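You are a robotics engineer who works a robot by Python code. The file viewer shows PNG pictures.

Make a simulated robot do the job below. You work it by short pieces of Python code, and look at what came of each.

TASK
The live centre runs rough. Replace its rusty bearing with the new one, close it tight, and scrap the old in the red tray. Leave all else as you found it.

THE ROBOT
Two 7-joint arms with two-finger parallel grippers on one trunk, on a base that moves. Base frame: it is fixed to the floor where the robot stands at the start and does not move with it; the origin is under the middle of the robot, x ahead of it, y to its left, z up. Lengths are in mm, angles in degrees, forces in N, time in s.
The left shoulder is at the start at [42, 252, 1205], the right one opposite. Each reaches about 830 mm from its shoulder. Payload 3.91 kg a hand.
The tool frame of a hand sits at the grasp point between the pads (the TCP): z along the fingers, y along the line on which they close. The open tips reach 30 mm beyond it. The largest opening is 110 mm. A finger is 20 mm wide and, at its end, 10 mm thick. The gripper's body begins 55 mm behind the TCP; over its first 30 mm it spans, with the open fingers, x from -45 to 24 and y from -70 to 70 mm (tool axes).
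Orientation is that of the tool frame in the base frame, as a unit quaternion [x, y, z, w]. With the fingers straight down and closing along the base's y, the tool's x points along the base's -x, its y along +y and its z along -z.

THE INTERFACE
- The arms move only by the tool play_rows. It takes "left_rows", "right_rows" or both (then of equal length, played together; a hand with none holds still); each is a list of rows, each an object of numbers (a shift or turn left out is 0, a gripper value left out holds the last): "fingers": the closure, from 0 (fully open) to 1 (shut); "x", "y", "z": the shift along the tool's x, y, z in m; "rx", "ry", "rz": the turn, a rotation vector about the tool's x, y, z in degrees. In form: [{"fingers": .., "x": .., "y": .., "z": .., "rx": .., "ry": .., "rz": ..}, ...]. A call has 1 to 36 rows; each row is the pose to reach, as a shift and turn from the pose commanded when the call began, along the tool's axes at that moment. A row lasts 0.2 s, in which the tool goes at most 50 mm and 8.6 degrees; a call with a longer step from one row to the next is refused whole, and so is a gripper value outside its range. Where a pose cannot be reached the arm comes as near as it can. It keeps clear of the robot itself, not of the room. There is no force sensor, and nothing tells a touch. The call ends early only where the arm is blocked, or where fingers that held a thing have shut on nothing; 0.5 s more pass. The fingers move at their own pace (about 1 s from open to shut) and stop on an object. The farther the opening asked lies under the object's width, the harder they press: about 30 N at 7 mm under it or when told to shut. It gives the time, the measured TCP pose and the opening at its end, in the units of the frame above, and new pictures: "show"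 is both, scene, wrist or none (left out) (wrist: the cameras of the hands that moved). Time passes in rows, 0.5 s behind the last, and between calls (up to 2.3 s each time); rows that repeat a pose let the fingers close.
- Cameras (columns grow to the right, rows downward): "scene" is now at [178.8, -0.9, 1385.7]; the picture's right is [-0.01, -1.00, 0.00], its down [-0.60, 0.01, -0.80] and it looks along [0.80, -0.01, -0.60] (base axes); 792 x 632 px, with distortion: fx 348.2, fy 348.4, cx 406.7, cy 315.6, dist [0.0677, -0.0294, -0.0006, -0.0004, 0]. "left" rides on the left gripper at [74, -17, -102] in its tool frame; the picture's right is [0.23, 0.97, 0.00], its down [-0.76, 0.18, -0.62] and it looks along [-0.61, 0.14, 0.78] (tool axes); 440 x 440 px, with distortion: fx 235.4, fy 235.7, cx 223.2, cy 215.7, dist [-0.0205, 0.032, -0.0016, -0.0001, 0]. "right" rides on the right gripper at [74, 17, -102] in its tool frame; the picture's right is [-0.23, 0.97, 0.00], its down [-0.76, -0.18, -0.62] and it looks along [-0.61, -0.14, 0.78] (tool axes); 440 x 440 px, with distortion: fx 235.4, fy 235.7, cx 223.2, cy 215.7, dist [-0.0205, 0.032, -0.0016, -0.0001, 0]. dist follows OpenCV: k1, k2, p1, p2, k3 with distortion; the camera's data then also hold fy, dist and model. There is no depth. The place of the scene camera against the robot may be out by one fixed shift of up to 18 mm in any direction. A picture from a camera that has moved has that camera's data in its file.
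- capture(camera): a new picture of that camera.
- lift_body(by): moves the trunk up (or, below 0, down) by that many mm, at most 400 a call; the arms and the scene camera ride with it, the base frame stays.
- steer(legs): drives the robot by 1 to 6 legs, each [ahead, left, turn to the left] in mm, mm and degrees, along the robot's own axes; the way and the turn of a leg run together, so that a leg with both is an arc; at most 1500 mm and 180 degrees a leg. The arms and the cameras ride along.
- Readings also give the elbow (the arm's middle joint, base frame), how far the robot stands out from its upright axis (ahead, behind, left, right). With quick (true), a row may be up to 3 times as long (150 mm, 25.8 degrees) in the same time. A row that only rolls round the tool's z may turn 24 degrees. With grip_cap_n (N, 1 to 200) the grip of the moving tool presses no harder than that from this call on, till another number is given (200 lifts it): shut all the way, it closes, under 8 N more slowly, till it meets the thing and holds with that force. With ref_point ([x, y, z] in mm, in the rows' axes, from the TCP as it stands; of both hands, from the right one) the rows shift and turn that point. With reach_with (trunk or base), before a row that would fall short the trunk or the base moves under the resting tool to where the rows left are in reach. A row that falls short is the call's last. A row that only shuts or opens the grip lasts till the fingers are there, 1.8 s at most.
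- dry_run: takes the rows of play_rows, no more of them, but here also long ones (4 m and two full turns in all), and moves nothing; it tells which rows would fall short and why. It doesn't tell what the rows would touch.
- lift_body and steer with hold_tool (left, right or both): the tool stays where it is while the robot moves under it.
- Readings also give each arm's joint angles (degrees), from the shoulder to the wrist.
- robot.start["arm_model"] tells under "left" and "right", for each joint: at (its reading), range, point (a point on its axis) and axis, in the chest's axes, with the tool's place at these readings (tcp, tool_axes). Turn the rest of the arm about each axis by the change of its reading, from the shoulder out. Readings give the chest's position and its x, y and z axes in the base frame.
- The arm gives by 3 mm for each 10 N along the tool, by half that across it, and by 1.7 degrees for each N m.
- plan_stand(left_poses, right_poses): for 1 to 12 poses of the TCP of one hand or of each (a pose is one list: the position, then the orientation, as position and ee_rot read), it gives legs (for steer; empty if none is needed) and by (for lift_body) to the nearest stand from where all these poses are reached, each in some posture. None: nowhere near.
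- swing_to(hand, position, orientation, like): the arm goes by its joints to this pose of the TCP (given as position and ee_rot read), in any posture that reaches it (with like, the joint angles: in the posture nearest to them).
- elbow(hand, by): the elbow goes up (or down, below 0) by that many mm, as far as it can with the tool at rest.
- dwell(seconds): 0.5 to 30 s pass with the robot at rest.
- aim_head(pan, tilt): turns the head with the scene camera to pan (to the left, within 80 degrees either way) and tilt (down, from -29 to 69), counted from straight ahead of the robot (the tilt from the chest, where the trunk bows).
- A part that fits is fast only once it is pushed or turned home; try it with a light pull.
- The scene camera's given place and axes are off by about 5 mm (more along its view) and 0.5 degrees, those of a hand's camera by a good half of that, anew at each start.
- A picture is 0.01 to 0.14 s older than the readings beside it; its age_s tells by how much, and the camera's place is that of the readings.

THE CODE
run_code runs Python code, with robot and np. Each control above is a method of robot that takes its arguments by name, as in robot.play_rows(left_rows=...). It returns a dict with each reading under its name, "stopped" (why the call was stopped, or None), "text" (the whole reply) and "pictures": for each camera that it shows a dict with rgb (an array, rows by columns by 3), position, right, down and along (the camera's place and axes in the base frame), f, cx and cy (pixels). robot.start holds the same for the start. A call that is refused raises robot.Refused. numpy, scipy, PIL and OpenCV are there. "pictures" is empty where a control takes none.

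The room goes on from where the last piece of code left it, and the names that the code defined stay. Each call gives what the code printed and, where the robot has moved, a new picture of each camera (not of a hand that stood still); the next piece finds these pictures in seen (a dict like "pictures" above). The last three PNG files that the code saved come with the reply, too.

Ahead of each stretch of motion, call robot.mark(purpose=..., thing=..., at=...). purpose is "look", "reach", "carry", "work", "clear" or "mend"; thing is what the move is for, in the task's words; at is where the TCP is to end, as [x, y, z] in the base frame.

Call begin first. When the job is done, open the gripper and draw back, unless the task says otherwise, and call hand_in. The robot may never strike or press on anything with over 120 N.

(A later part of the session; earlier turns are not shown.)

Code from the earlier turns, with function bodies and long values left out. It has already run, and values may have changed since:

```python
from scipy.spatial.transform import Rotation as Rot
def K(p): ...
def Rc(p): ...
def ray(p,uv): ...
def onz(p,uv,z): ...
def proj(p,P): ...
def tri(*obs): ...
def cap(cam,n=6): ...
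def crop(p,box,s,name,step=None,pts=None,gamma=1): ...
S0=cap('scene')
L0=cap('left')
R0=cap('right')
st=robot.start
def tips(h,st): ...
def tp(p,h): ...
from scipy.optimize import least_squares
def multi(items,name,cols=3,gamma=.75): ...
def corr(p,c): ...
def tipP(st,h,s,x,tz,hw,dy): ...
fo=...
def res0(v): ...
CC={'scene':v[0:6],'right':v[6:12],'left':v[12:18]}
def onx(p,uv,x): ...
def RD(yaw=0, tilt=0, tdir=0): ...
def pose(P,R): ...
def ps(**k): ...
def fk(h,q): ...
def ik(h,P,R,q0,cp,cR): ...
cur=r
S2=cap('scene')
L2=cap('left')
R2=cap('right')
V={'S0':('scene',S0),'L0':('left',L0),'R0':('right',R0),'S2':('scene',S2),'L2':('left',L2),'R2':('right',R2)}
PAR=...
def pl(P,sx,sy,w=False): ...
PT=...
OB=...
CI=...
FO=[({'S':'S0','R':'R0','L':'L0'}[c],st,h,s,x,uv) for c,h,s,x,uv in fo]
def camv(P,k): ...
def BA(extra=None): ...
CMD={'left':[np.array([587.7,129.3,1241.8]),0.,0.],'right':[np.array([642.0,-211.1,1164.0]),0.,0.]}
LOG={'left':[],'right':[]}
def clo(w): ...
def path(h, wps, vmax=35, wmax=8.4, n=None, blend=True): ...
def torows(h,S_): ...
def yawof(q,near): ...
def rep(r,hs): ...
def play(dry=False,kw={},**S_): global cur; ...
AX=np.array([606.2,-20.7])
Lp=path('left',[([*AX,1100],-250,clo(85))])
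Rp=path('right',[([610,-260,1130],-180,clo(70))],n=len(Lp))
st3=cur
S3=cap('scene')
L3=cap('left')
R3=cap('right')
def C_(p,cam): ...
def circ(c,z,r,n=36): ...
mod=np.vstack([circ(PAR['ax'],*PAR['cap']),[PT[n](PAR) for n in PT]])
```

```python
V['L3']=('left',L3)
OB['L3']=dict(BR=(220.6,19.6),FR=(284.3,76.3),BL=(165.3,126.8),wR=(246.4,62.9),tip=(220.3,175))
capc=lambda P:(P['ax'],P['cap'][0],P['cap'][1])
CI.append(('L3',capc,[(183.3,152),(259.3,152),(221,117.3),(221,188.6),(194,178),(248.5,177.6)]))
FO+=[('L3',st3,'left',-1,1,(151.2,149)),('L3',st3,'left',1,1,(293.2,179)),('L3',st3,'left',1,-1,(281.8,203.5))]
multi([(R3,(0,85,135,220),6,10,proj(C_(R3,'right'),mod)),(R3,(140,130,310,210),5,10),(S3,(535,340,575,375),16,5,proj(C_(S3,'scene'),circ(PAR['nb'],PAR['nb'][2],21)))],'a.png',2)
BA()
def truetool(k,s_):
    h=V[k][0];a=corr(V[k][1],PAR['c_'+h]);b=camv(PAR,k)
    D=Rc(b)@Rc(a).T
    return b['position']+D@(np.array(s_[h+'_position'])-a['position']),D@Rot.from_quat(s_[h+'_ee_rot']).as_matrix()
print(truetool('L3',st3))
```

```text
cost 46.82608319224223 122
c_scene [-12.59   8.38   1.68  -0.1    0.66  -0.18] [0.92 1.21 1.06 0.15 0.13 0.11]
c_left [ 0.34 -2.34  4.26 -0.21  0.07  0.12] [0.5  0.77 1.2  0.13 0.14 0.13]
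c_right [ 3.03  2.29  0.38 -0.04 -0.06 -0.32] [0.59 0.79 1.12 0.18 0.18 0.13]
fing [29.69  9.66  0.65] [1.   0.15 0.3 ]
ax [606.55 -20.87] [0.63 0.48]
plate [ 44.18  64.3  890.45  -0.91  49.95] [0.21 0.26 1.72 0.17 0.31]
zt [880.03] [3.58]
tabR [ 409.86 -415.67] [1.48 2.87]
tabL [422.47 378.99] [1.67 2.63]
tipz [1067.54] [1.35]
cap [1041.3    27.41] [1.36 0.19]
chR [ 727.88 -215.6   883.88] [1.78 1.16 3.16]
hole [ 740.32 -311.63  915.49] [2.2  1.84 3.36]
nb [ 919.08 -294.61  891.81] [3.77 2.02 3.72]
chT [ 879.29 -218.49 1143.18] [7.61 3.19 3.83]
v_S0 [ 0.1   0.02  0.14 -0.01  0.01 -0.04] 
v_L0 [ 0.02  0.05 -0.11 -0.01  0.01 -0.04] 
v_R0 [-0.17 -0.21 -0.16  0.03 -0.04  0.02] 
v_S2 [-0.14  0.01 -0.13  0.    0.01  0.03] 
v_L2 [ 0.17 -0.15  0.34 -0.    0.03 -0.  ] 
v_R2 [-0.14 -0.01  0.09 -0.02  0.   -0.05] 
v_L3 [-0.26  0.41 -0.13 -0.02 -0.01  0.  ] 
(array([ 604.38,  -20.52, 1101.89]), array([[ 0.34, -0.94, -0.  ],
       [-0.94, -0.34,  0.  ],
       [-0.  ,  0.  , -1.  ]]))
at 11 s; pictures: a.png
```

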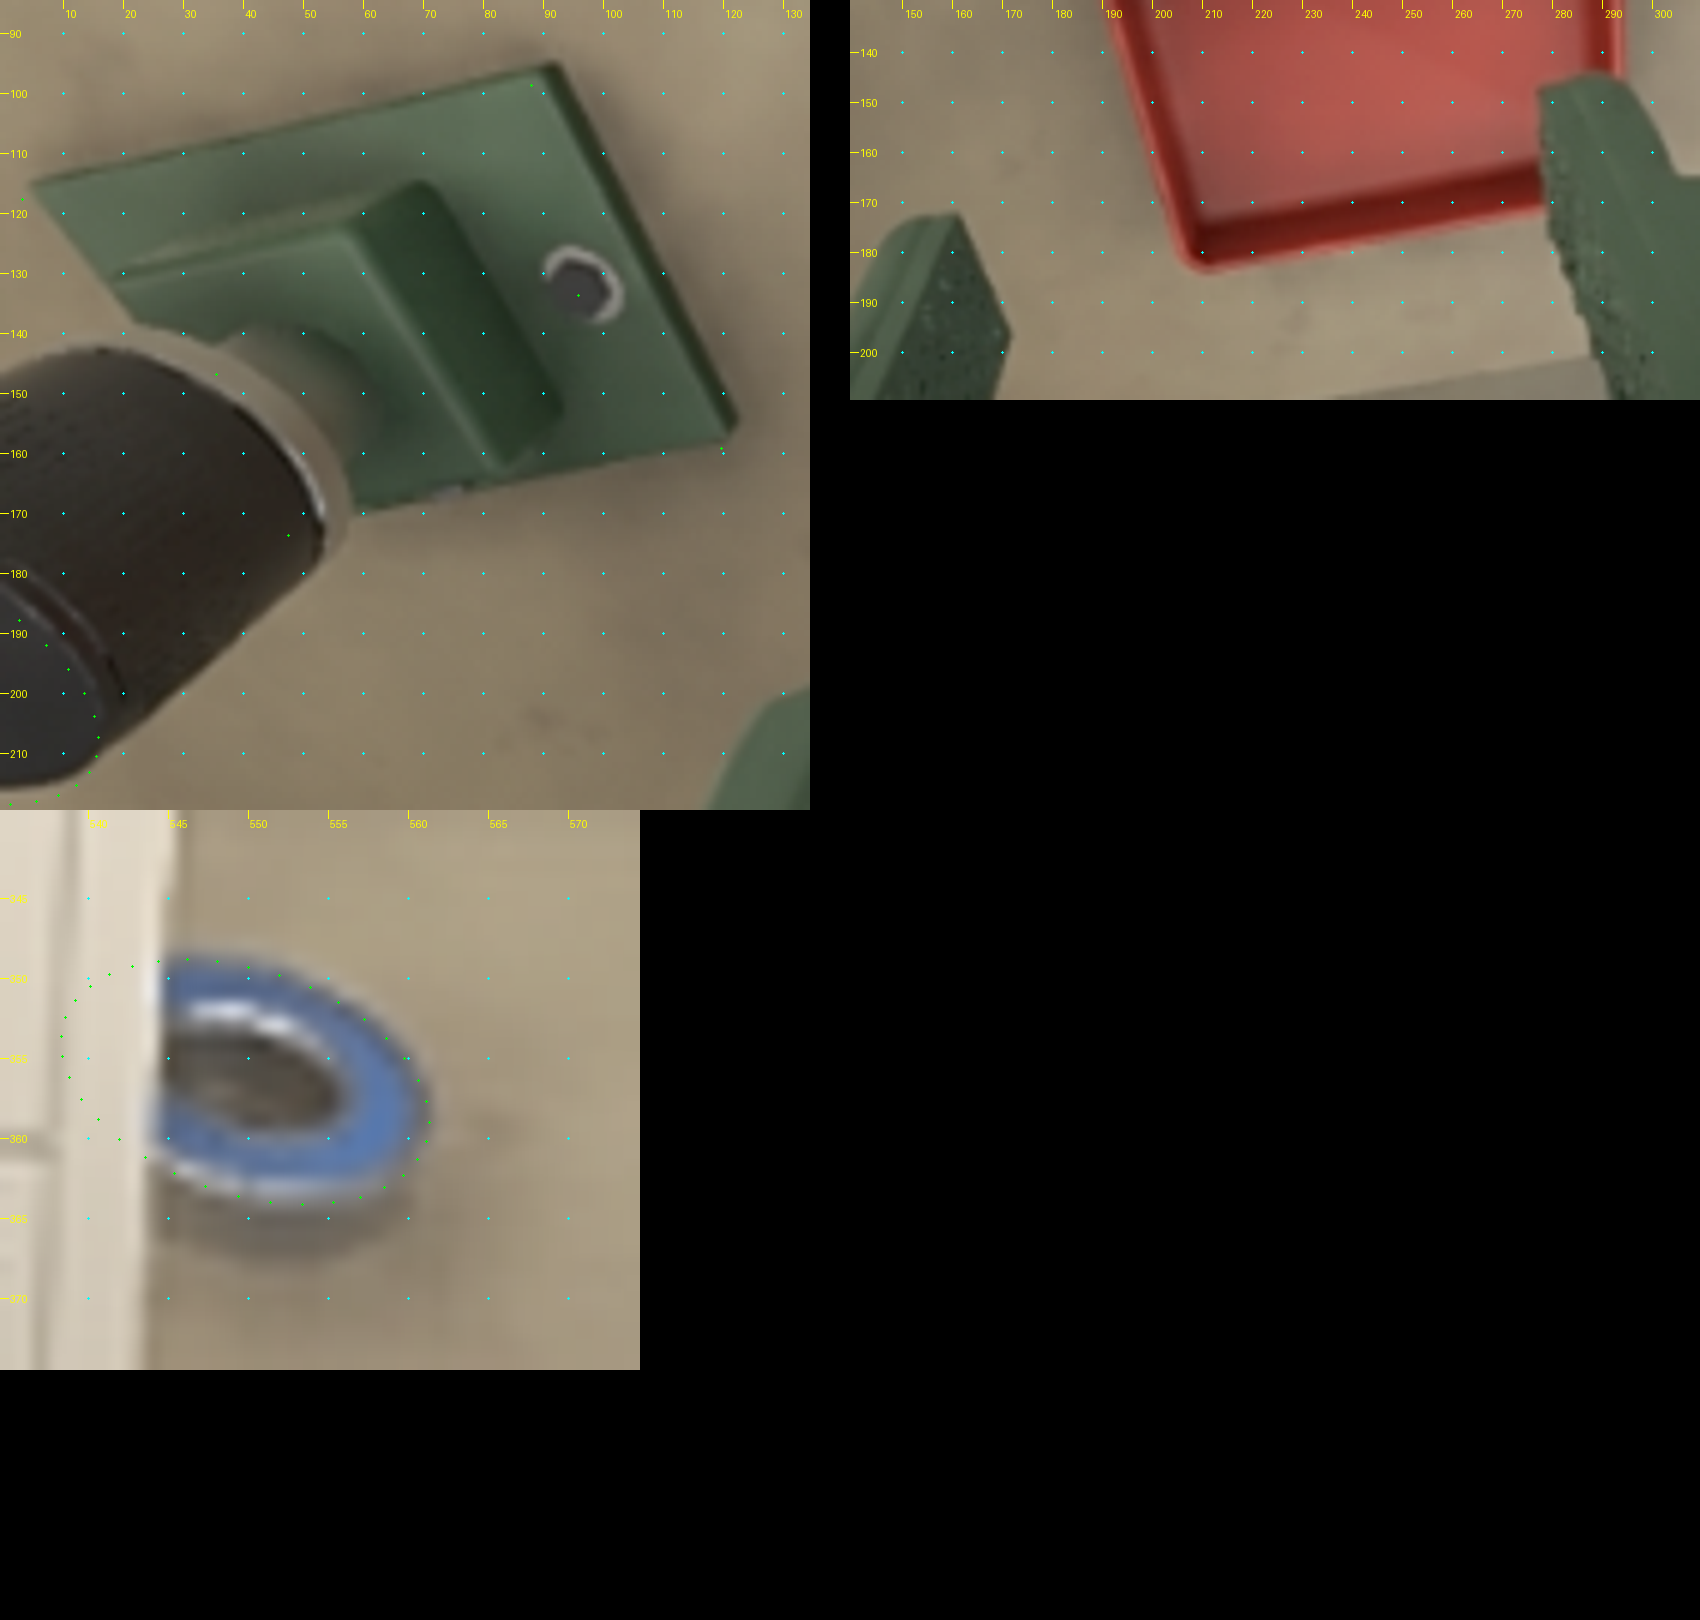

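```python
V['R3']=('right',R3)
OB['R3']=dict(BL=(4.2,115.2),BR=(88.8,96),FR=(120.7,156.8),wR=(96.7,131.8))
st3=dict(st3);st3['left_opening']=85.2;st3['right_opening']=70.3
FO=FO[:14]+[('L3',st3,'left',-1,1,(151.2,149)),('L3',st3,'left',1,1,(293.2,179)),('L3',st3,'left',1,-1,(281.8,203.5)),
('R3',st3,'right',-1,1,(161.3,172)),('R3',st3,'right',-1,-1,(172,196.3)),('R3',st3,'right',1,1,(276.7,147.3))]
BA()
for c,s_,h,s,x,uv in FO:
    cc=camv(PAR,c) if V[c][0]!=h else corr(V[c][1],PAR['c_'+h])
    print(c,h,s,x,proj(cc,tipP(s_,h,s,x,*PAR['fing']))[0]-uv)
print(truetool('L3',st3)[0],truetool('R3',st3)[0])
for k,s_ in (('L0',st),('L3',st3),('R0',st),('R3',st3)):
    h=V[k][0];M=Rot.from_quat(s_[h+'_ee_rot']).as_matrix();print(k,M.T@(V[k][1]['position']-s_[h+'_position']),Rot.from_matrix(M.T@Rc(V[k][1])).as_rotvec(degrees=True))
```

```text
cost 71.25062011695415 136
c_scene [-12.36   8.2    1.44  -0.11   0.62  -0.24] [0.91 1.18 1.04 0.14 0.13 0.11]
c_left [ 0.11 -2.3   4.   -0.2   0.11  0.08] [0.49 0.76 1.15 0.13 0.14 0.13]
c_right [ 3.27  2.42  0.   -0.16 -0.1  -0.49] [0.44 0.82 1.11 0.17 0.13 0.14]
fing [29.76  9.8   0.9 ] [0.98 0.19 0.28]
ax [606.94 -20.97] [0.53 0.45]
plate [ 44.27  64.42 889.82  -0.82  50.04] [0.19 0.23 1.54 0.15 0.29]
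zt [878.27] [3.51]
tabR [ 410.98 -417.82] [1.54 2.71]
tabL [422.76 380.1 ] [1.68 2.64]
tipz [1067.31] [1.29]
cap [1041.04   27.46] [1.28 0.18]
chR [ 729.22 -216.16  882.61] [1.72 1.03 3.08]
hole [ 741.96 -312.61  914.26] [2.15 1.7  3.27]
nb [ 922.   -295.57  890.05] [3.65 1.82 3.6 ]
chT [ 881.75 -219.1  1142.47] [7.51 3.11 3.75]
v_S0 [ 0.1   0.09  0.11 -0.02  0.03 -0.03] 
v_L0 [ 0.02  0.02 -0.12 -0.01  0.01 -0.03] 
v_R0 [-0.2  -0.39 -0.08  0.06 -0.05  0.03] 
v_S2 [-0.14 -0.06 -0.11  0.01 -0.01  0.02] 
v_L2 [ 0.25 -0.04  0.46 -0.01  0.04 -0.01] 
v_R2 [-0.04  0.02  0.12 -0.01  0.01 -0.02] 
v_L3 [-0.38  0.13 -0.15 -0.01 -0.01 -0.01] 
v_R3 [-0.07  0.36  0.06 -0.05 -0.01 -0.02] 
S0 left 1 1 [-0.85  0.53]
S0 left 1 -1 [ 0.44 -0.31]
S0 left -1 1 [-0.04  0.88]
S0 right 1 1 [-0.26 -0.5 ]
S0 right -1 1 [-0.34 -0.01]
S0 right -1 -1 [-0.04 -0.28]
R0 right -1 1 [-0.35 -1.1 ]
R0 right -1 -1 [ 0.12 -0.49]
R0 right 1 1 [ 0.31 -0.66]
R0 right 1 -1 [ 0.12 -0.24]
L0 left -1 1 [-0.22 -1.35]
L0 left -1 -1 [-0.21 -0.98]
L0 left 1 1 [-0.97 -0.55]
L0 left 1 -1 [-1.71 -0.24]
L3 left -1 1 [2.96 1.85]
L3 left 1 1 [1.05 2.25]
L3 left 1 -1 [0.52 2.18]
R3 right -1 1 [0.21 2.63]
R3 right -1 -1 [0.31 2.84]
R3 right 1 1 [-2.41  3.88]
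[ 604.63  -20.65 1101.71] [ 608.42 -260.81 1129.84]
L0 [  73.1  -15.6 -105.4] [-32.38 -25.81  73.76]
L3 [  73.91  -18.   -103.93] [-32.49 -25.8   73.5 ]
R0 [  72.4   15.7 -101.9] [-27.42 -34.54  98.76]
R3 [  75.87   17.35 -102.78] [-27.5  -34.69  98.77]
at 11 s; pictures: none, as the robot has not moved
```

```python
print(S2['position'],S3['position'],S2['along']*1000,S3['along']*1000)
NOM={'left':np.array([74,-17,-102.]),'right':np.array([74,17,-102.])}
RM={h:Rot.from_matrix([Rot.from_quat(s_[h+'_ee_rot']).as_matrix().T@Rc(p) for s_,p in l]).mean().as_matrix() for h,l in dict(left=[(st,L0),(st3,L3)],right=[(st,R0),(st3,R3)]).items()}
RM={'left':RD(0).as_matrix().T@Rc(L0),'right':RD(0).as_matrix().T@Rc(R0)}
def toolfrom(p,h):
    M=Rc(p)@RM[h].T;return p['position']-M@NOM[h],M
for k in ('L0','L2','L3','R0','R2','R3'):
    P,M=toolfrom(V[k][1],V[k][0]);print(k,P,np.degrees(M[:2,2]),yawof(Rot.from_matrix(M).as_quat(),-100))
print(st['left_ee_rot'],st['right_ee_rot'])
```

```text
[ 432.4  -19.6 1383.8] [ 432.2  -19.7 1383.2] [ 788.     0.3 -615.7] [ 788.6    0.3 -614.9]
L0 [ 334.1  150.3 1245.4] [-0.  0.] 0.0
L2 [ 588.41  130.66 1245.46] [-0.04  0.03] 0.08658336927064869
L3 [ 604.88  -20.51 1103.55] [-0.29  0.12] -249.8008827499089
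R0 [ 389.3 -192.1 1164.9] [-0.  0.] 0.0
R2 [ 644.22 -210.86 1163.25] [-0.11  0.03] 0.06948512359466115
R3 [ 610.43 -261.21 1130.58] [-0.03  0.16] -179.92812986374327
[0.0, 1.0, 0.0, 0.0] [0.0, 1.0, 0.0, 0.0]
at 11 s; pictures: none, as the robot has not moved
```

```python
RDG=[('left',L0,st['left_position']),('left',L2,[587.2,129.6,1242.2]),('left',L3,st3['left_position']),('right',R0,st['right_position']),('right',R2,[641.3,-211.9,1163.5]),('right',R3,st3['right_position'])]
PAR['t_left']=np.zeros(3);PAR['t_right']=np.zeros(3)
def tool(p,h,P=None):
    P=P or PAR;X,M=toolfrom(p,h);return X+M@P['t_'+h],M
FO2=[(c,(c if V[c][0]==h else h[0].upper()+c[1:]),h,s,x,uv,110 if s_ is st else {'left':85.2,'right':70.3}[h]) for c,s_,h,s,x,uv in FO]
def BA(extra=None,show=True):
    for k in V: PAR.setdefault('v_'+k,np.zeros(6))
    ks=list(PAR);ix=np.cumsum([0]+[len(PAR[k]) for k in ks])
    un=lambda v:{k:v[ix[i]:ix[i+1]] for i,k in enumerate(ks)}
    def f(v):
        P=un(v);C={k:camv(P,k) for k in V}
        r=[P['c_scene']/[10,10,10,.5,.5,.5],P['c_left']/[3,3,3,.3,.3,.3],P['c_right']/[3,3,3,.3,.3,.3],(P['fing']-[30,10,0])/[1,.5,.5],[(P['nb'][2]-P['zt'][0]-12)/1.5,(P['chR'][2]-P['zt'][0]-2)/2]]
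        r+=[P['v_'+k]/[.3,.3,.3,.04,.04,.04] for k in V]
        for h,p,X in RDG: r.append((tool(p,h,P)[0]-X)/.8)
        for c,hk,h,s,x,uv,o in FO2:
            X,M=tool(V[hk][1],h,P);tz,hw,dy=P['fing']
            r.append((proj(corr(V[c][1],P['c_'+V[c][0]]),X+M@[x*hw,s*(o/2+dy),tz])[0]-uv)/.5)
        for k,o in OB.items():
            r.append((proj(C[k],[PT[n](P) for n in o])-np.array(list(o.values()))).ravel()/.5)
        for k,g,uvs in CI:
            c,z,rad=g(P)
            r.append([(np.linalg.norm(onz(C[k],uv,z)[:2]-c)-rad)/.5 for uv in uvs])
        if extra: r+=extra(P,C)
        return np.concatenate(r)
    s=least_squares(f,np.concatenate([PAR[k] for k in ks]),loss='soft_l1',max_nfev=12)
    PAR.update(un(s.x));sd=un(np.sqrt(np.diag(np.linalg.pinv(s.jac.T@s.jac))))
    print('cost',s.cost,len(s.fun)-len(s.x))
    for k in ks:
        if k[:2]!='v_': print(k,PAR[k],sd[k])
BA()
print(tool(L3,'left')[0],tool(R3,'right')[0])
```

```text
cost 41.852670815659366 148
c_scene [-11.87   7.87   0.46  -0.08   0.61  -0.18] [0.68 1.09 0.89 0.12 0.09 0.07]
c_left [-0.37 -1.97  4.16 -0.19  0.15  0.14] [0.56 0.85 1.06 0.1  0.11 0.1 ]
c_right [ 1.95  2.13  0.02 -0.22 -0.02 -0.41] [0.77 0.98 1.07 0.14 0.11 0.1 ]
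fing [29.7   9.63  1.03] [1.  0.1 0.2]
ax [606.98 -21.25] [0.31 0.31]
plate [ 44.28  64.4  890.26  -0.84  50.05] [0.18 0.21 1.39 0.14 0.28]
zt [879.32] [3.29]
tabR [ 410.43 -417.37] [1.71 2.57]
tabL [422.89 380.24] [1.57 2.43]
tipz [1067.86] [1.29]
cap [1041.52   27.42] [1.26 0.17]
chR [ 728.95 -216.49  883.44] [1.53 0.89 2.81]
hole [ 741.43 -312.79  915.18] [1.8  1.48 2.93]
nb [ 921.37 -295.85  891.09] [3.29 1.65 3.34]
chT [ 881.63 -219.82 1143.28] [6.94 2.99 3.56]
t_left [ 0.58 -1.02  2.7 ] [0.41 0.36 0.56]
t_right [1.38 0.1  0.3 ] [0.53 0.54 0.53]
[ 606.03  -20.69 1100.84] [ 611.81 -261.31 1130.28]
at 11 s; pictures: none, as the robot has not moved
```

```python
CMD['left'][0]=tool(L3,'left')[0];CMD['right'][0]=tool(R3,'right')[0];AX=PAR['ax'].copy()
def grip(S_,c,n=1):
    e=S_[-1].copy();e[4]=c;return np.vstack([S_]+[e]*n)
def here(h): return np.r_[CMD[h][0],CMD[h][1],CMD[h][2]][None]
def look(h,n=4):
    p=cap(h,n);X,M=tool(p,h);print(h,'tool',X,'d',X-CMD[h][0],'lean',np.degrees(M[:2,2]),'dyaw %.2f'%(yawof(Rot.from_matrix(M).as_quat(),CMD[h][1])-CMD[h][1]));return p
robot.mark(purpose='reach',thing='cap of the live centre',at=[607,-21,1030])
play(left=grip(path('left',[([*AX,1030],None,clo(72))],vmax=20),1))
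L4=look('left');S4=cap('scene');R4=look('right')
multi([(L4,(130,60,310,250),4,10),(S4,(360,430,480,590),5,10)],'a.png')
```

```text
t 13.7 stopped: None chest [276.3, -19.3, 1210.8]
left [605.6, -20.6, 1028.9] err [-1.38  0.65 -1.1 ] yaw -249.8 (cmd -250.0) lean [ 0. -0.] open 54.7 q [106.5, 14.3, -85.0, 113.5, 89.6, -95.0, -150.8]
["left joints allow a turn about the tool's z of: [20.0, -320.0]"]
left tool [ 607.79  -19.32 1029.98] d [ 0.81  1.93 -0.02] lean [ 0.01 -0.02] dyaw 0.17
right tool [ 611.6  -261.08 1130.26] d [-0.22  0.23 -0.01] lean [-0.02  0.15] dyaw 0.19
at 14 s; pictures: scene, left, a.png
```

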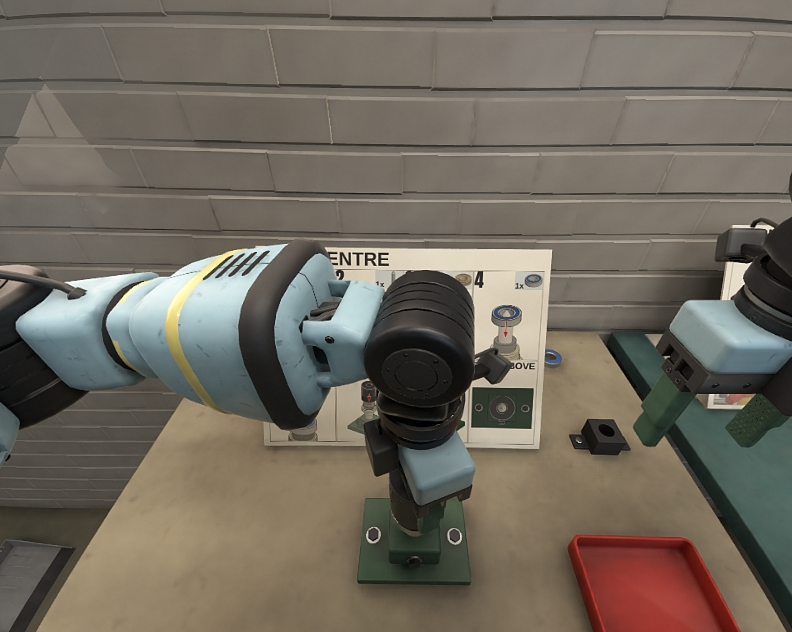

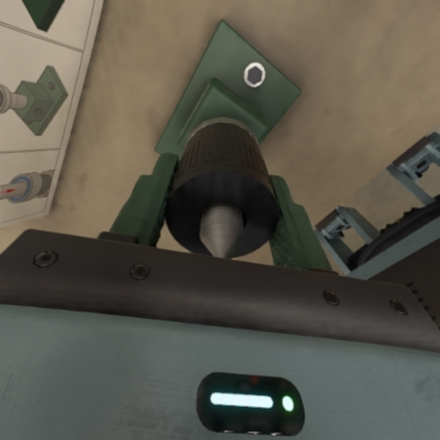

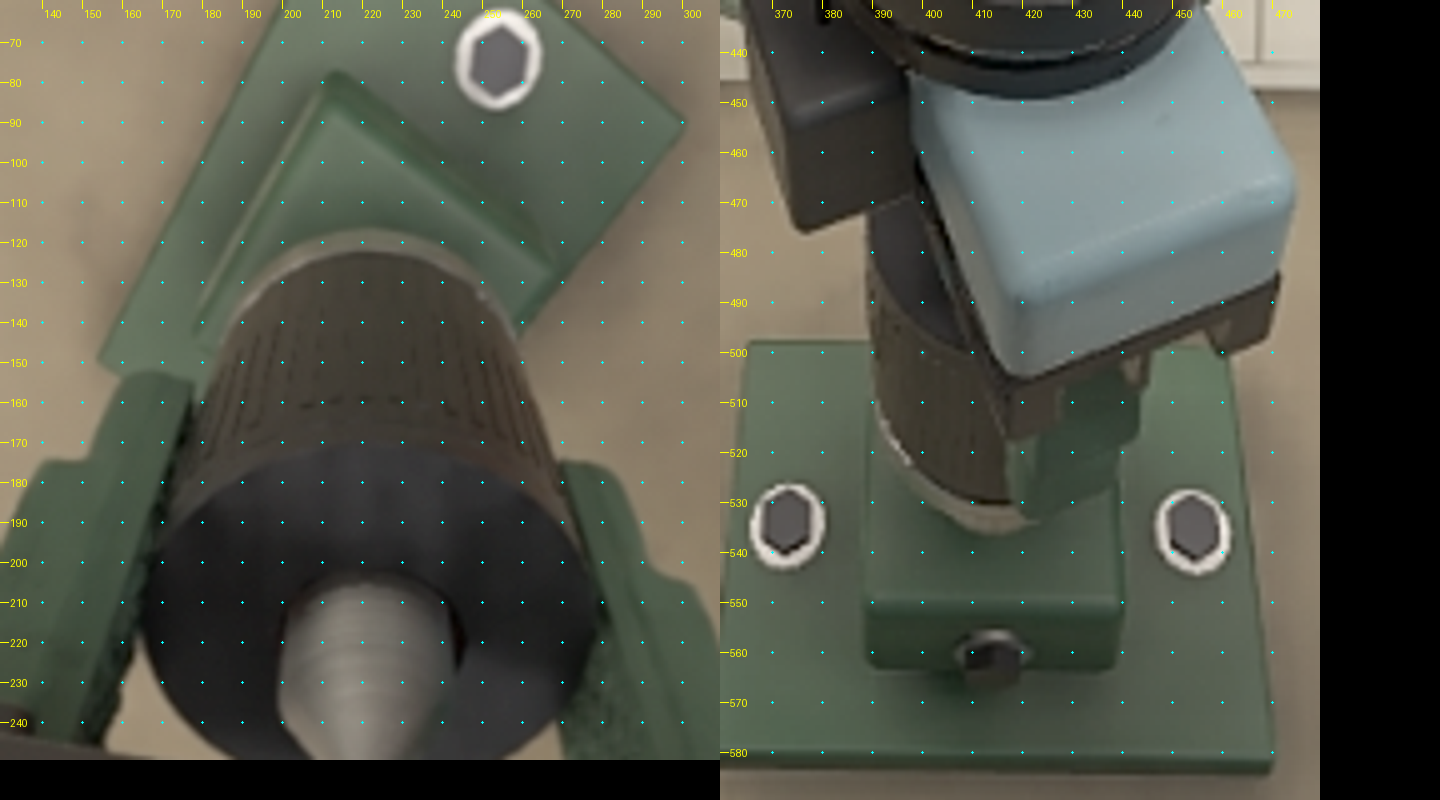

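```python
def fitc(p,uvs,z=None,r=None,c0=None,z0=1040):
    def f(v): return [np.linalg.norm(onz(p,uv,v[2] if z is None else z)[:2]-v[:2])-(r if z is None else v[2]) for uv in uvs]
    c0=np.mean([onz(p,uv,z or z0)[:2] for uv in uvs],0)
    s=least_squares(f,[*c0,z0 if z is None else 20]);return s.x,np.abs(s.fun).max().round(2)
print(fitc(C_(L4,'left'),[(164,215),(279,215),(222,170),(186,249),(256,249)],r=27.45))
robot.mark(purpose='work',thing='cap: unscrew',at=[607,-21,1031])
play(left=path('left',[(CMD['left'][0]+[-.5,-1.5,1.0],-130,1)]))
L5=look('left');S5=cap('scene');R5=cap('right')
multi([(L5,(130,60,310,250),4,10),(S5,(360,430,480,590),5,10),(R4,(0,120,90,220),7,10),(R5,(0,120,90,220),7,10)],'a.png',2)
```

```text
(array([ 608.24,  -19.98, 1042.48]), np.float64(0.29))
t 17.2 stopped: None chest [276.9, -19.4, 1211.7]
left [605.9, -21.6, 1029.5] err [-0.58  1.15 -1.5 ] yaw -130.1 (cmd -130.0) lean [0. 0.] open 54.7 q [106.7, 14.2, -85.4, 113.4, 89.8, -94.6, -31.0]
["left joints allow a turn about the tool's z of: [140.0, -200.0]"]
left tool [ 605.3   -19.08 1030.49] d [-1.18  3.68 -0.51] lean [ 0.04 -0.18] dyaw -0.11
at 17 s; pictures: scene, left, a.png
```

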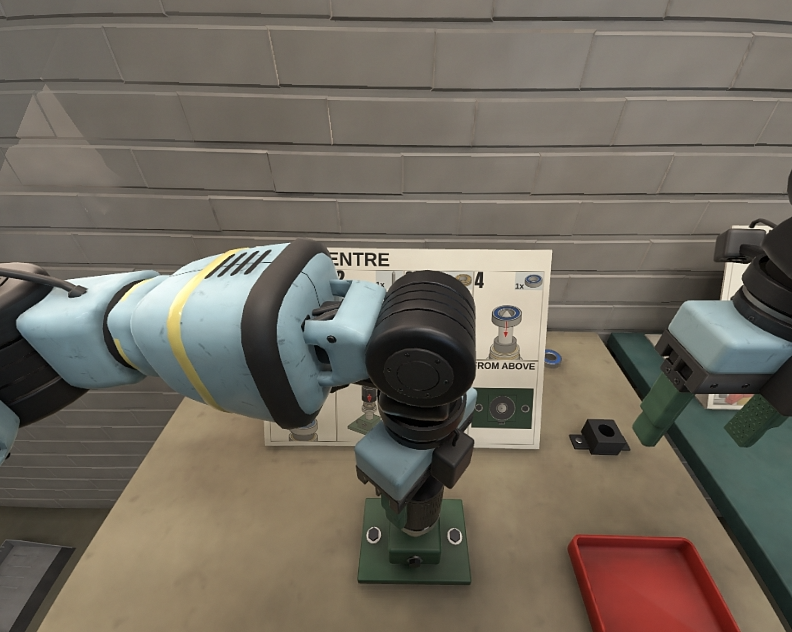

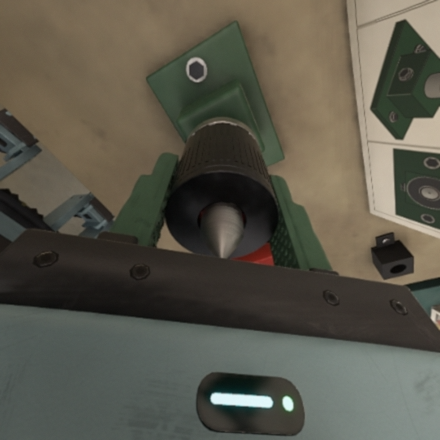

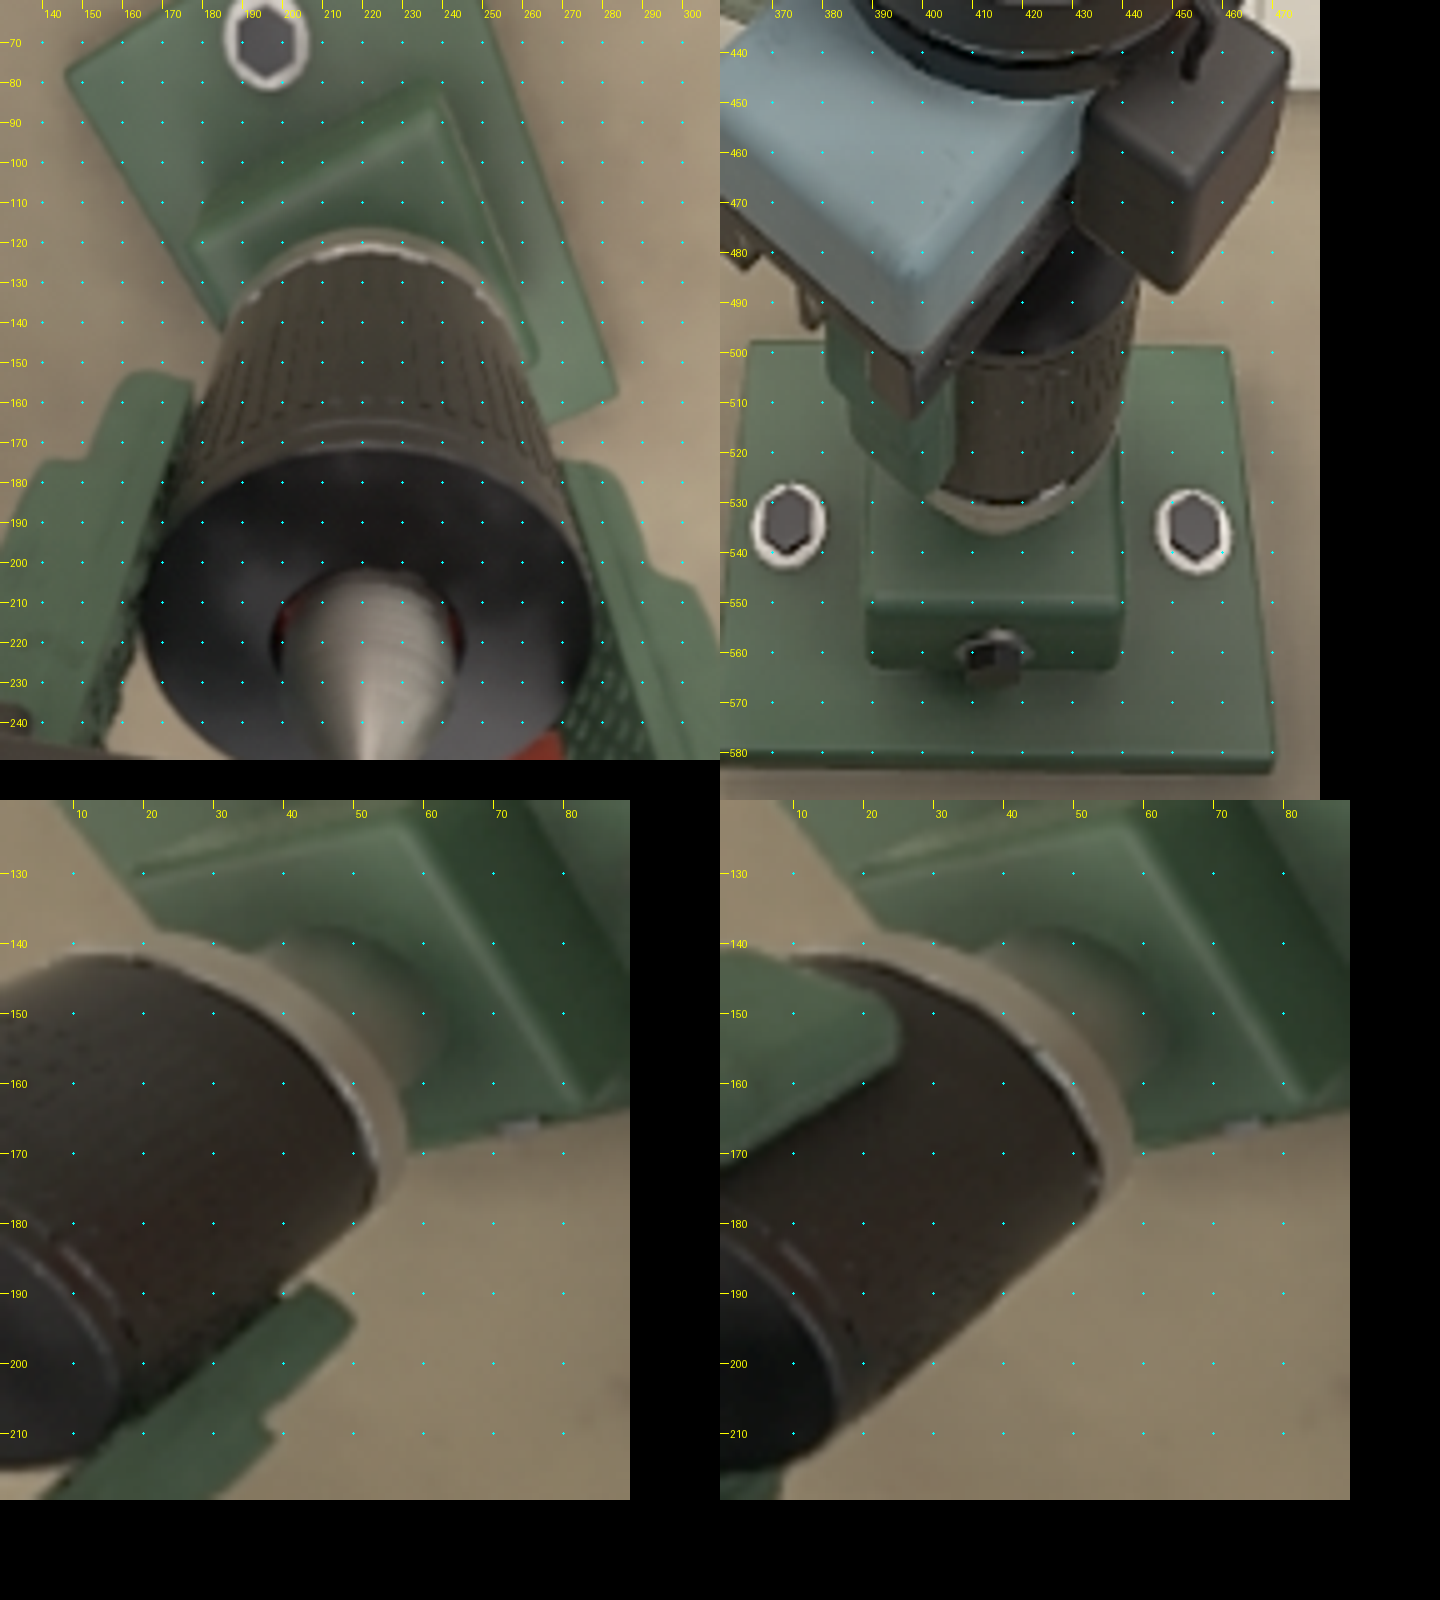

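```python
play(left=path('left',[(CMD['left'][0]+[0,1.5,2.5],62,1)]))
L6=look('left');S6=cap('scene');R6=cap('right')
multi([(L6,(130,10,310,250),4,10),(S6,(360,430,480,590),5,10),(R5,(0,120,90,220),7,10),(R6,(0,120,90,220),7,10)],'a.png',2)
```

```text
t 22.5 stopped: None chest [276.5, -19.6, 1212.6]
left [606.6, -21.7, 1031.0] err [ 0.12 -0.45 -2.5 ] yaw 61.8 (cmd 62.0) lean [0.1  0.06] open 54.7 q [106.2, 14.3, -84.9, 113.5, 89.5, -95.1, 160.9]
["left joints allow a turn about the tool's z of: [330.0, -10.0]"]
left tool [ 607.3   -19.71 1030.64] d [ 0.82  1.54 -2.86] lean [0.05 0.1 ] dyaw -0.04
at 22 s; pictures: scene, left, a.png
```

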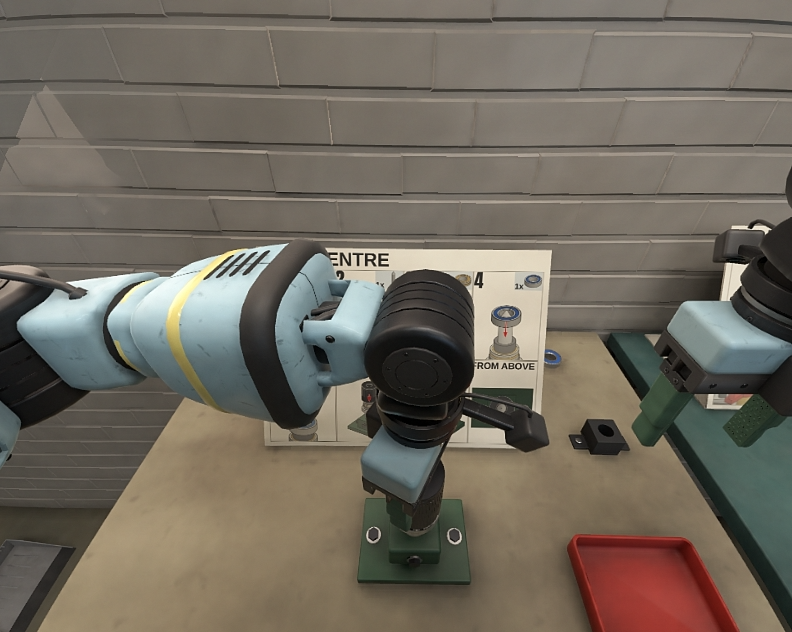

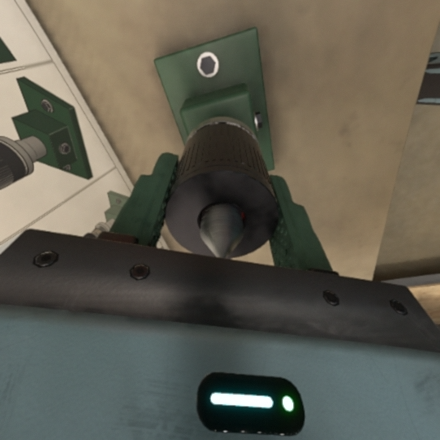

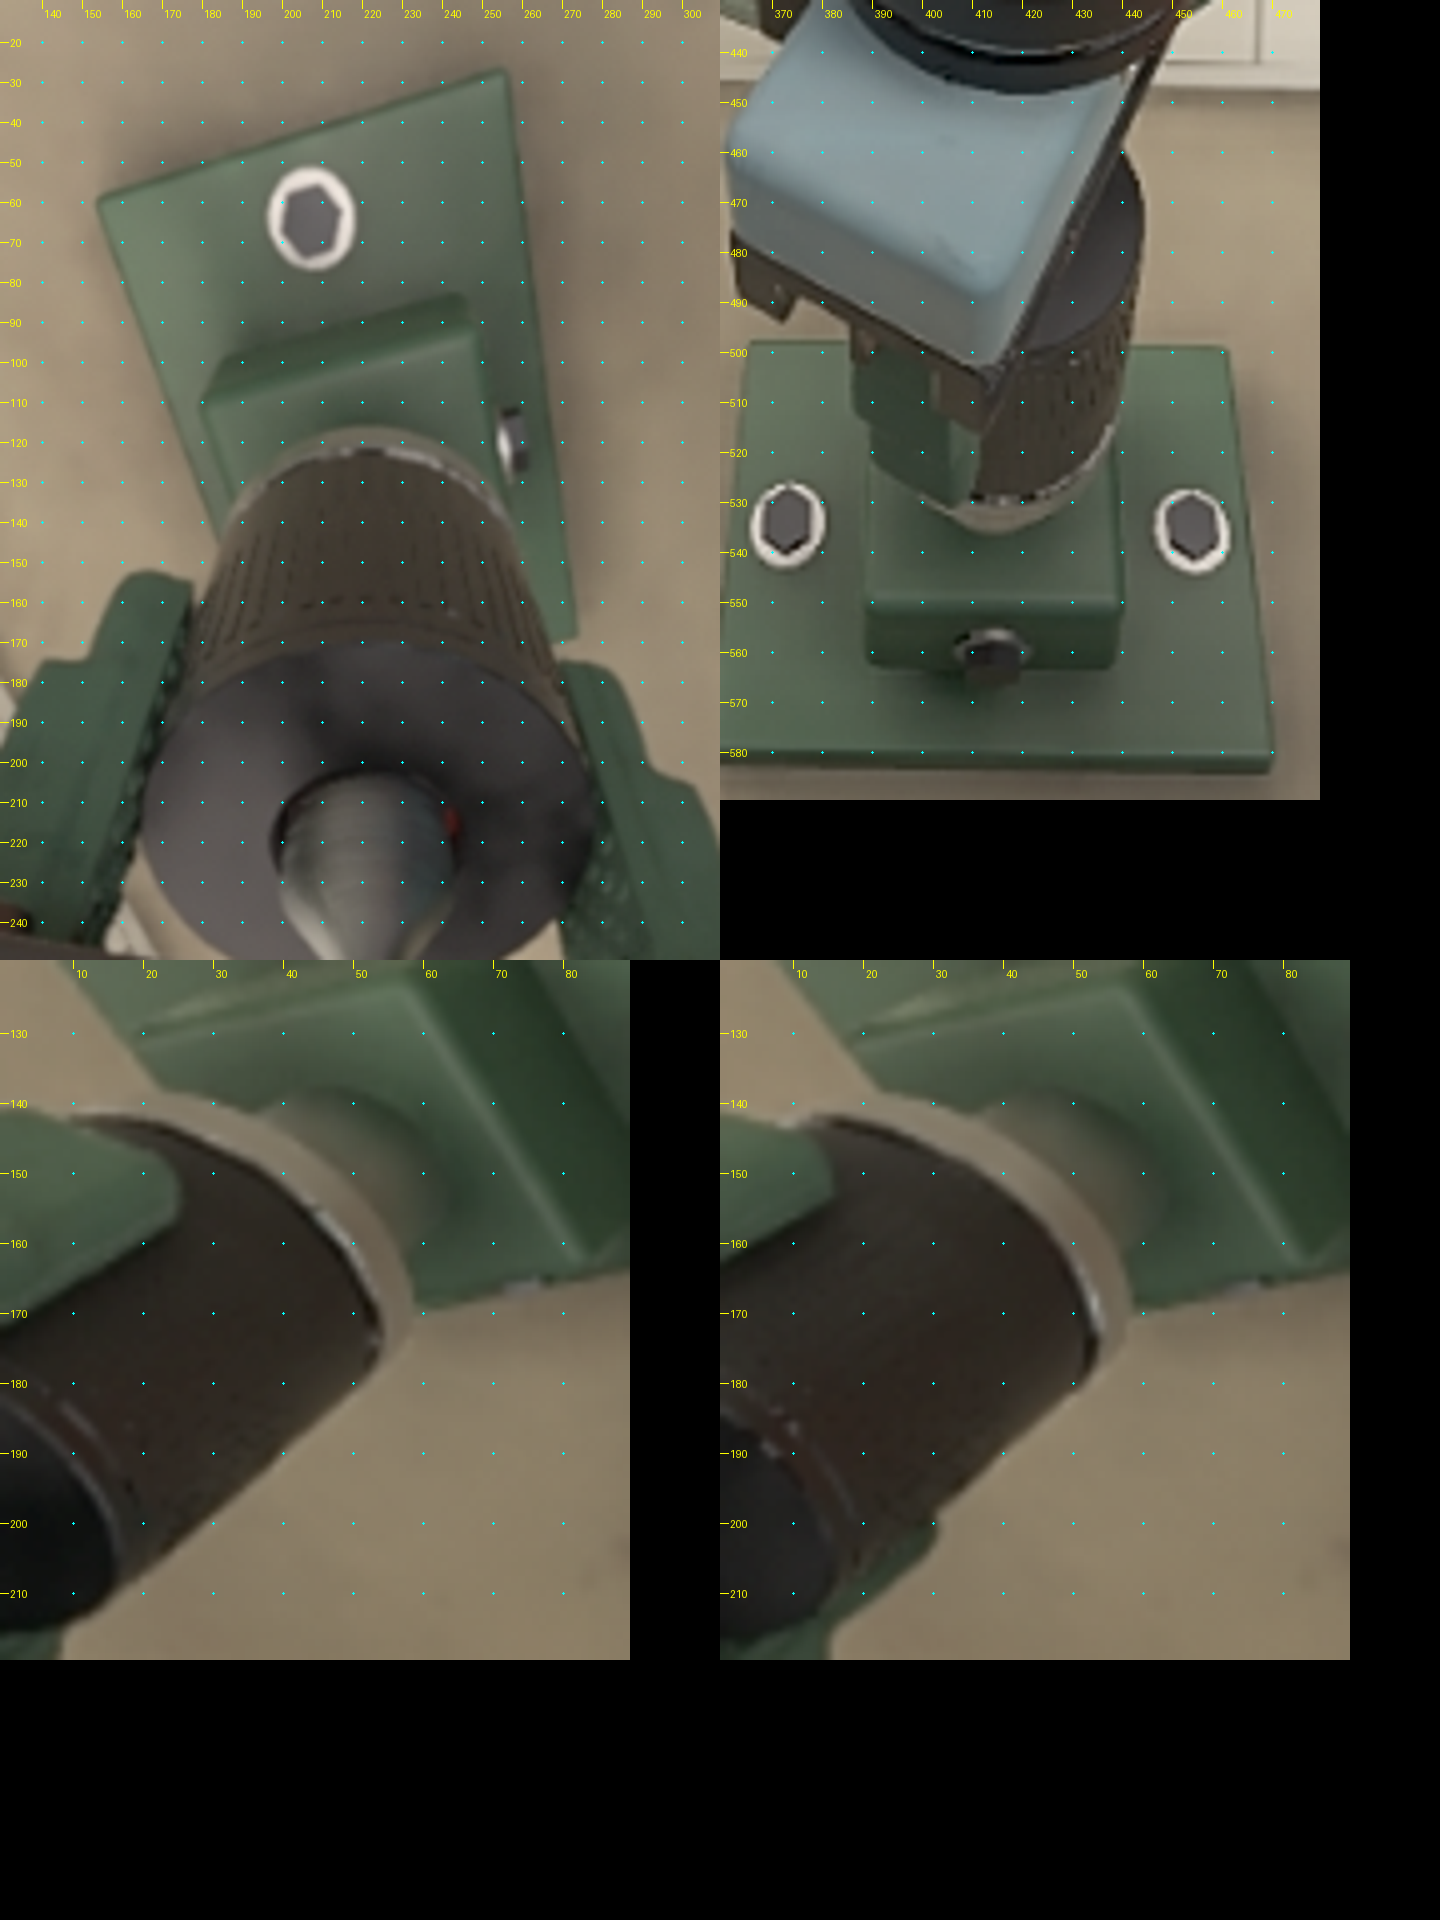

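```python
def roll(S_,yaw,w=22):
    e=S_[-1];n=int(np.ceil(abs(yaw-e[3])/w+1));ww=np.ones(n);ww[0]=ww[-1]=.5
    o=np.tile(e,(n,1));o[:,3]=e[3]+(yaw-e[3])*np.cumsum(ww)/ww.sum();return np.vstack([S_,o])
def shift(S_,d,n=1):
    o=np.tile(S_[-1],(n,1));o[:,:3]+=np.outer(np.arange(1,n+1)/n,d);return np.vstack([S_,o])
s=shift(here('left'),[0,0,-2.7])[1:]
s=grip(roll(grip(s,clo(70)),-255),1)
play(left=s)
L7=look('left')
s=roll(shift(here('left'),[0,0,3])[1:],-95,18)
play(left=s)
L8=look('left');R8=cap('right')
multi([(L7,(130,10,310,250),4,10),(L8,(130,10,310,250),4,10),(R4,(0,120,90,220),7,10),(R8,(0,120,90,220),7,10)],'a.png',2)
```

```text
t 27.6 stopped: None chest [277.0, -20.4, 1211.1]
left [606.3, -21.7, 1031.2] err [-0.18 -0.45  0.4 ] yaw -255.2 (cmd -255.0) lean [-0.02  0.16] open 54.7 q [106.8, 14.2, -85.1, 113.5, 89.9, -95.1, -155.9]
["left joints allow a turn about the tool's z of: [10.0, -330.0]"]
left tool [ 606.35  -20.71 1031.67] d [-0.13  0.54  0.87] lean [-0.03  0.21] dyaw -0.04
t 30.2 stopped: None chest [277.1, -20.9, 1211.4]
left [606.4, -20.5, 1032.7] err [-0.08  0.75 -1.1 ] yaw -94.6 (cmd -95.0) lean [-0.08 -0.08] open 54.7 q [106.8, 14.3, -85.0, 113.5, 90.0, -94.7, 4.4]
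["left joints allow a turn about the tool's z of: [170.0, -170.0]"]
left tool [ 605.47  -20.46 1030.01] d [-1.01  0.79 -3.79] lean [-0.04 -0.16] dyaw 0.40
at 30 s; pictures: scene, left, a.png
```

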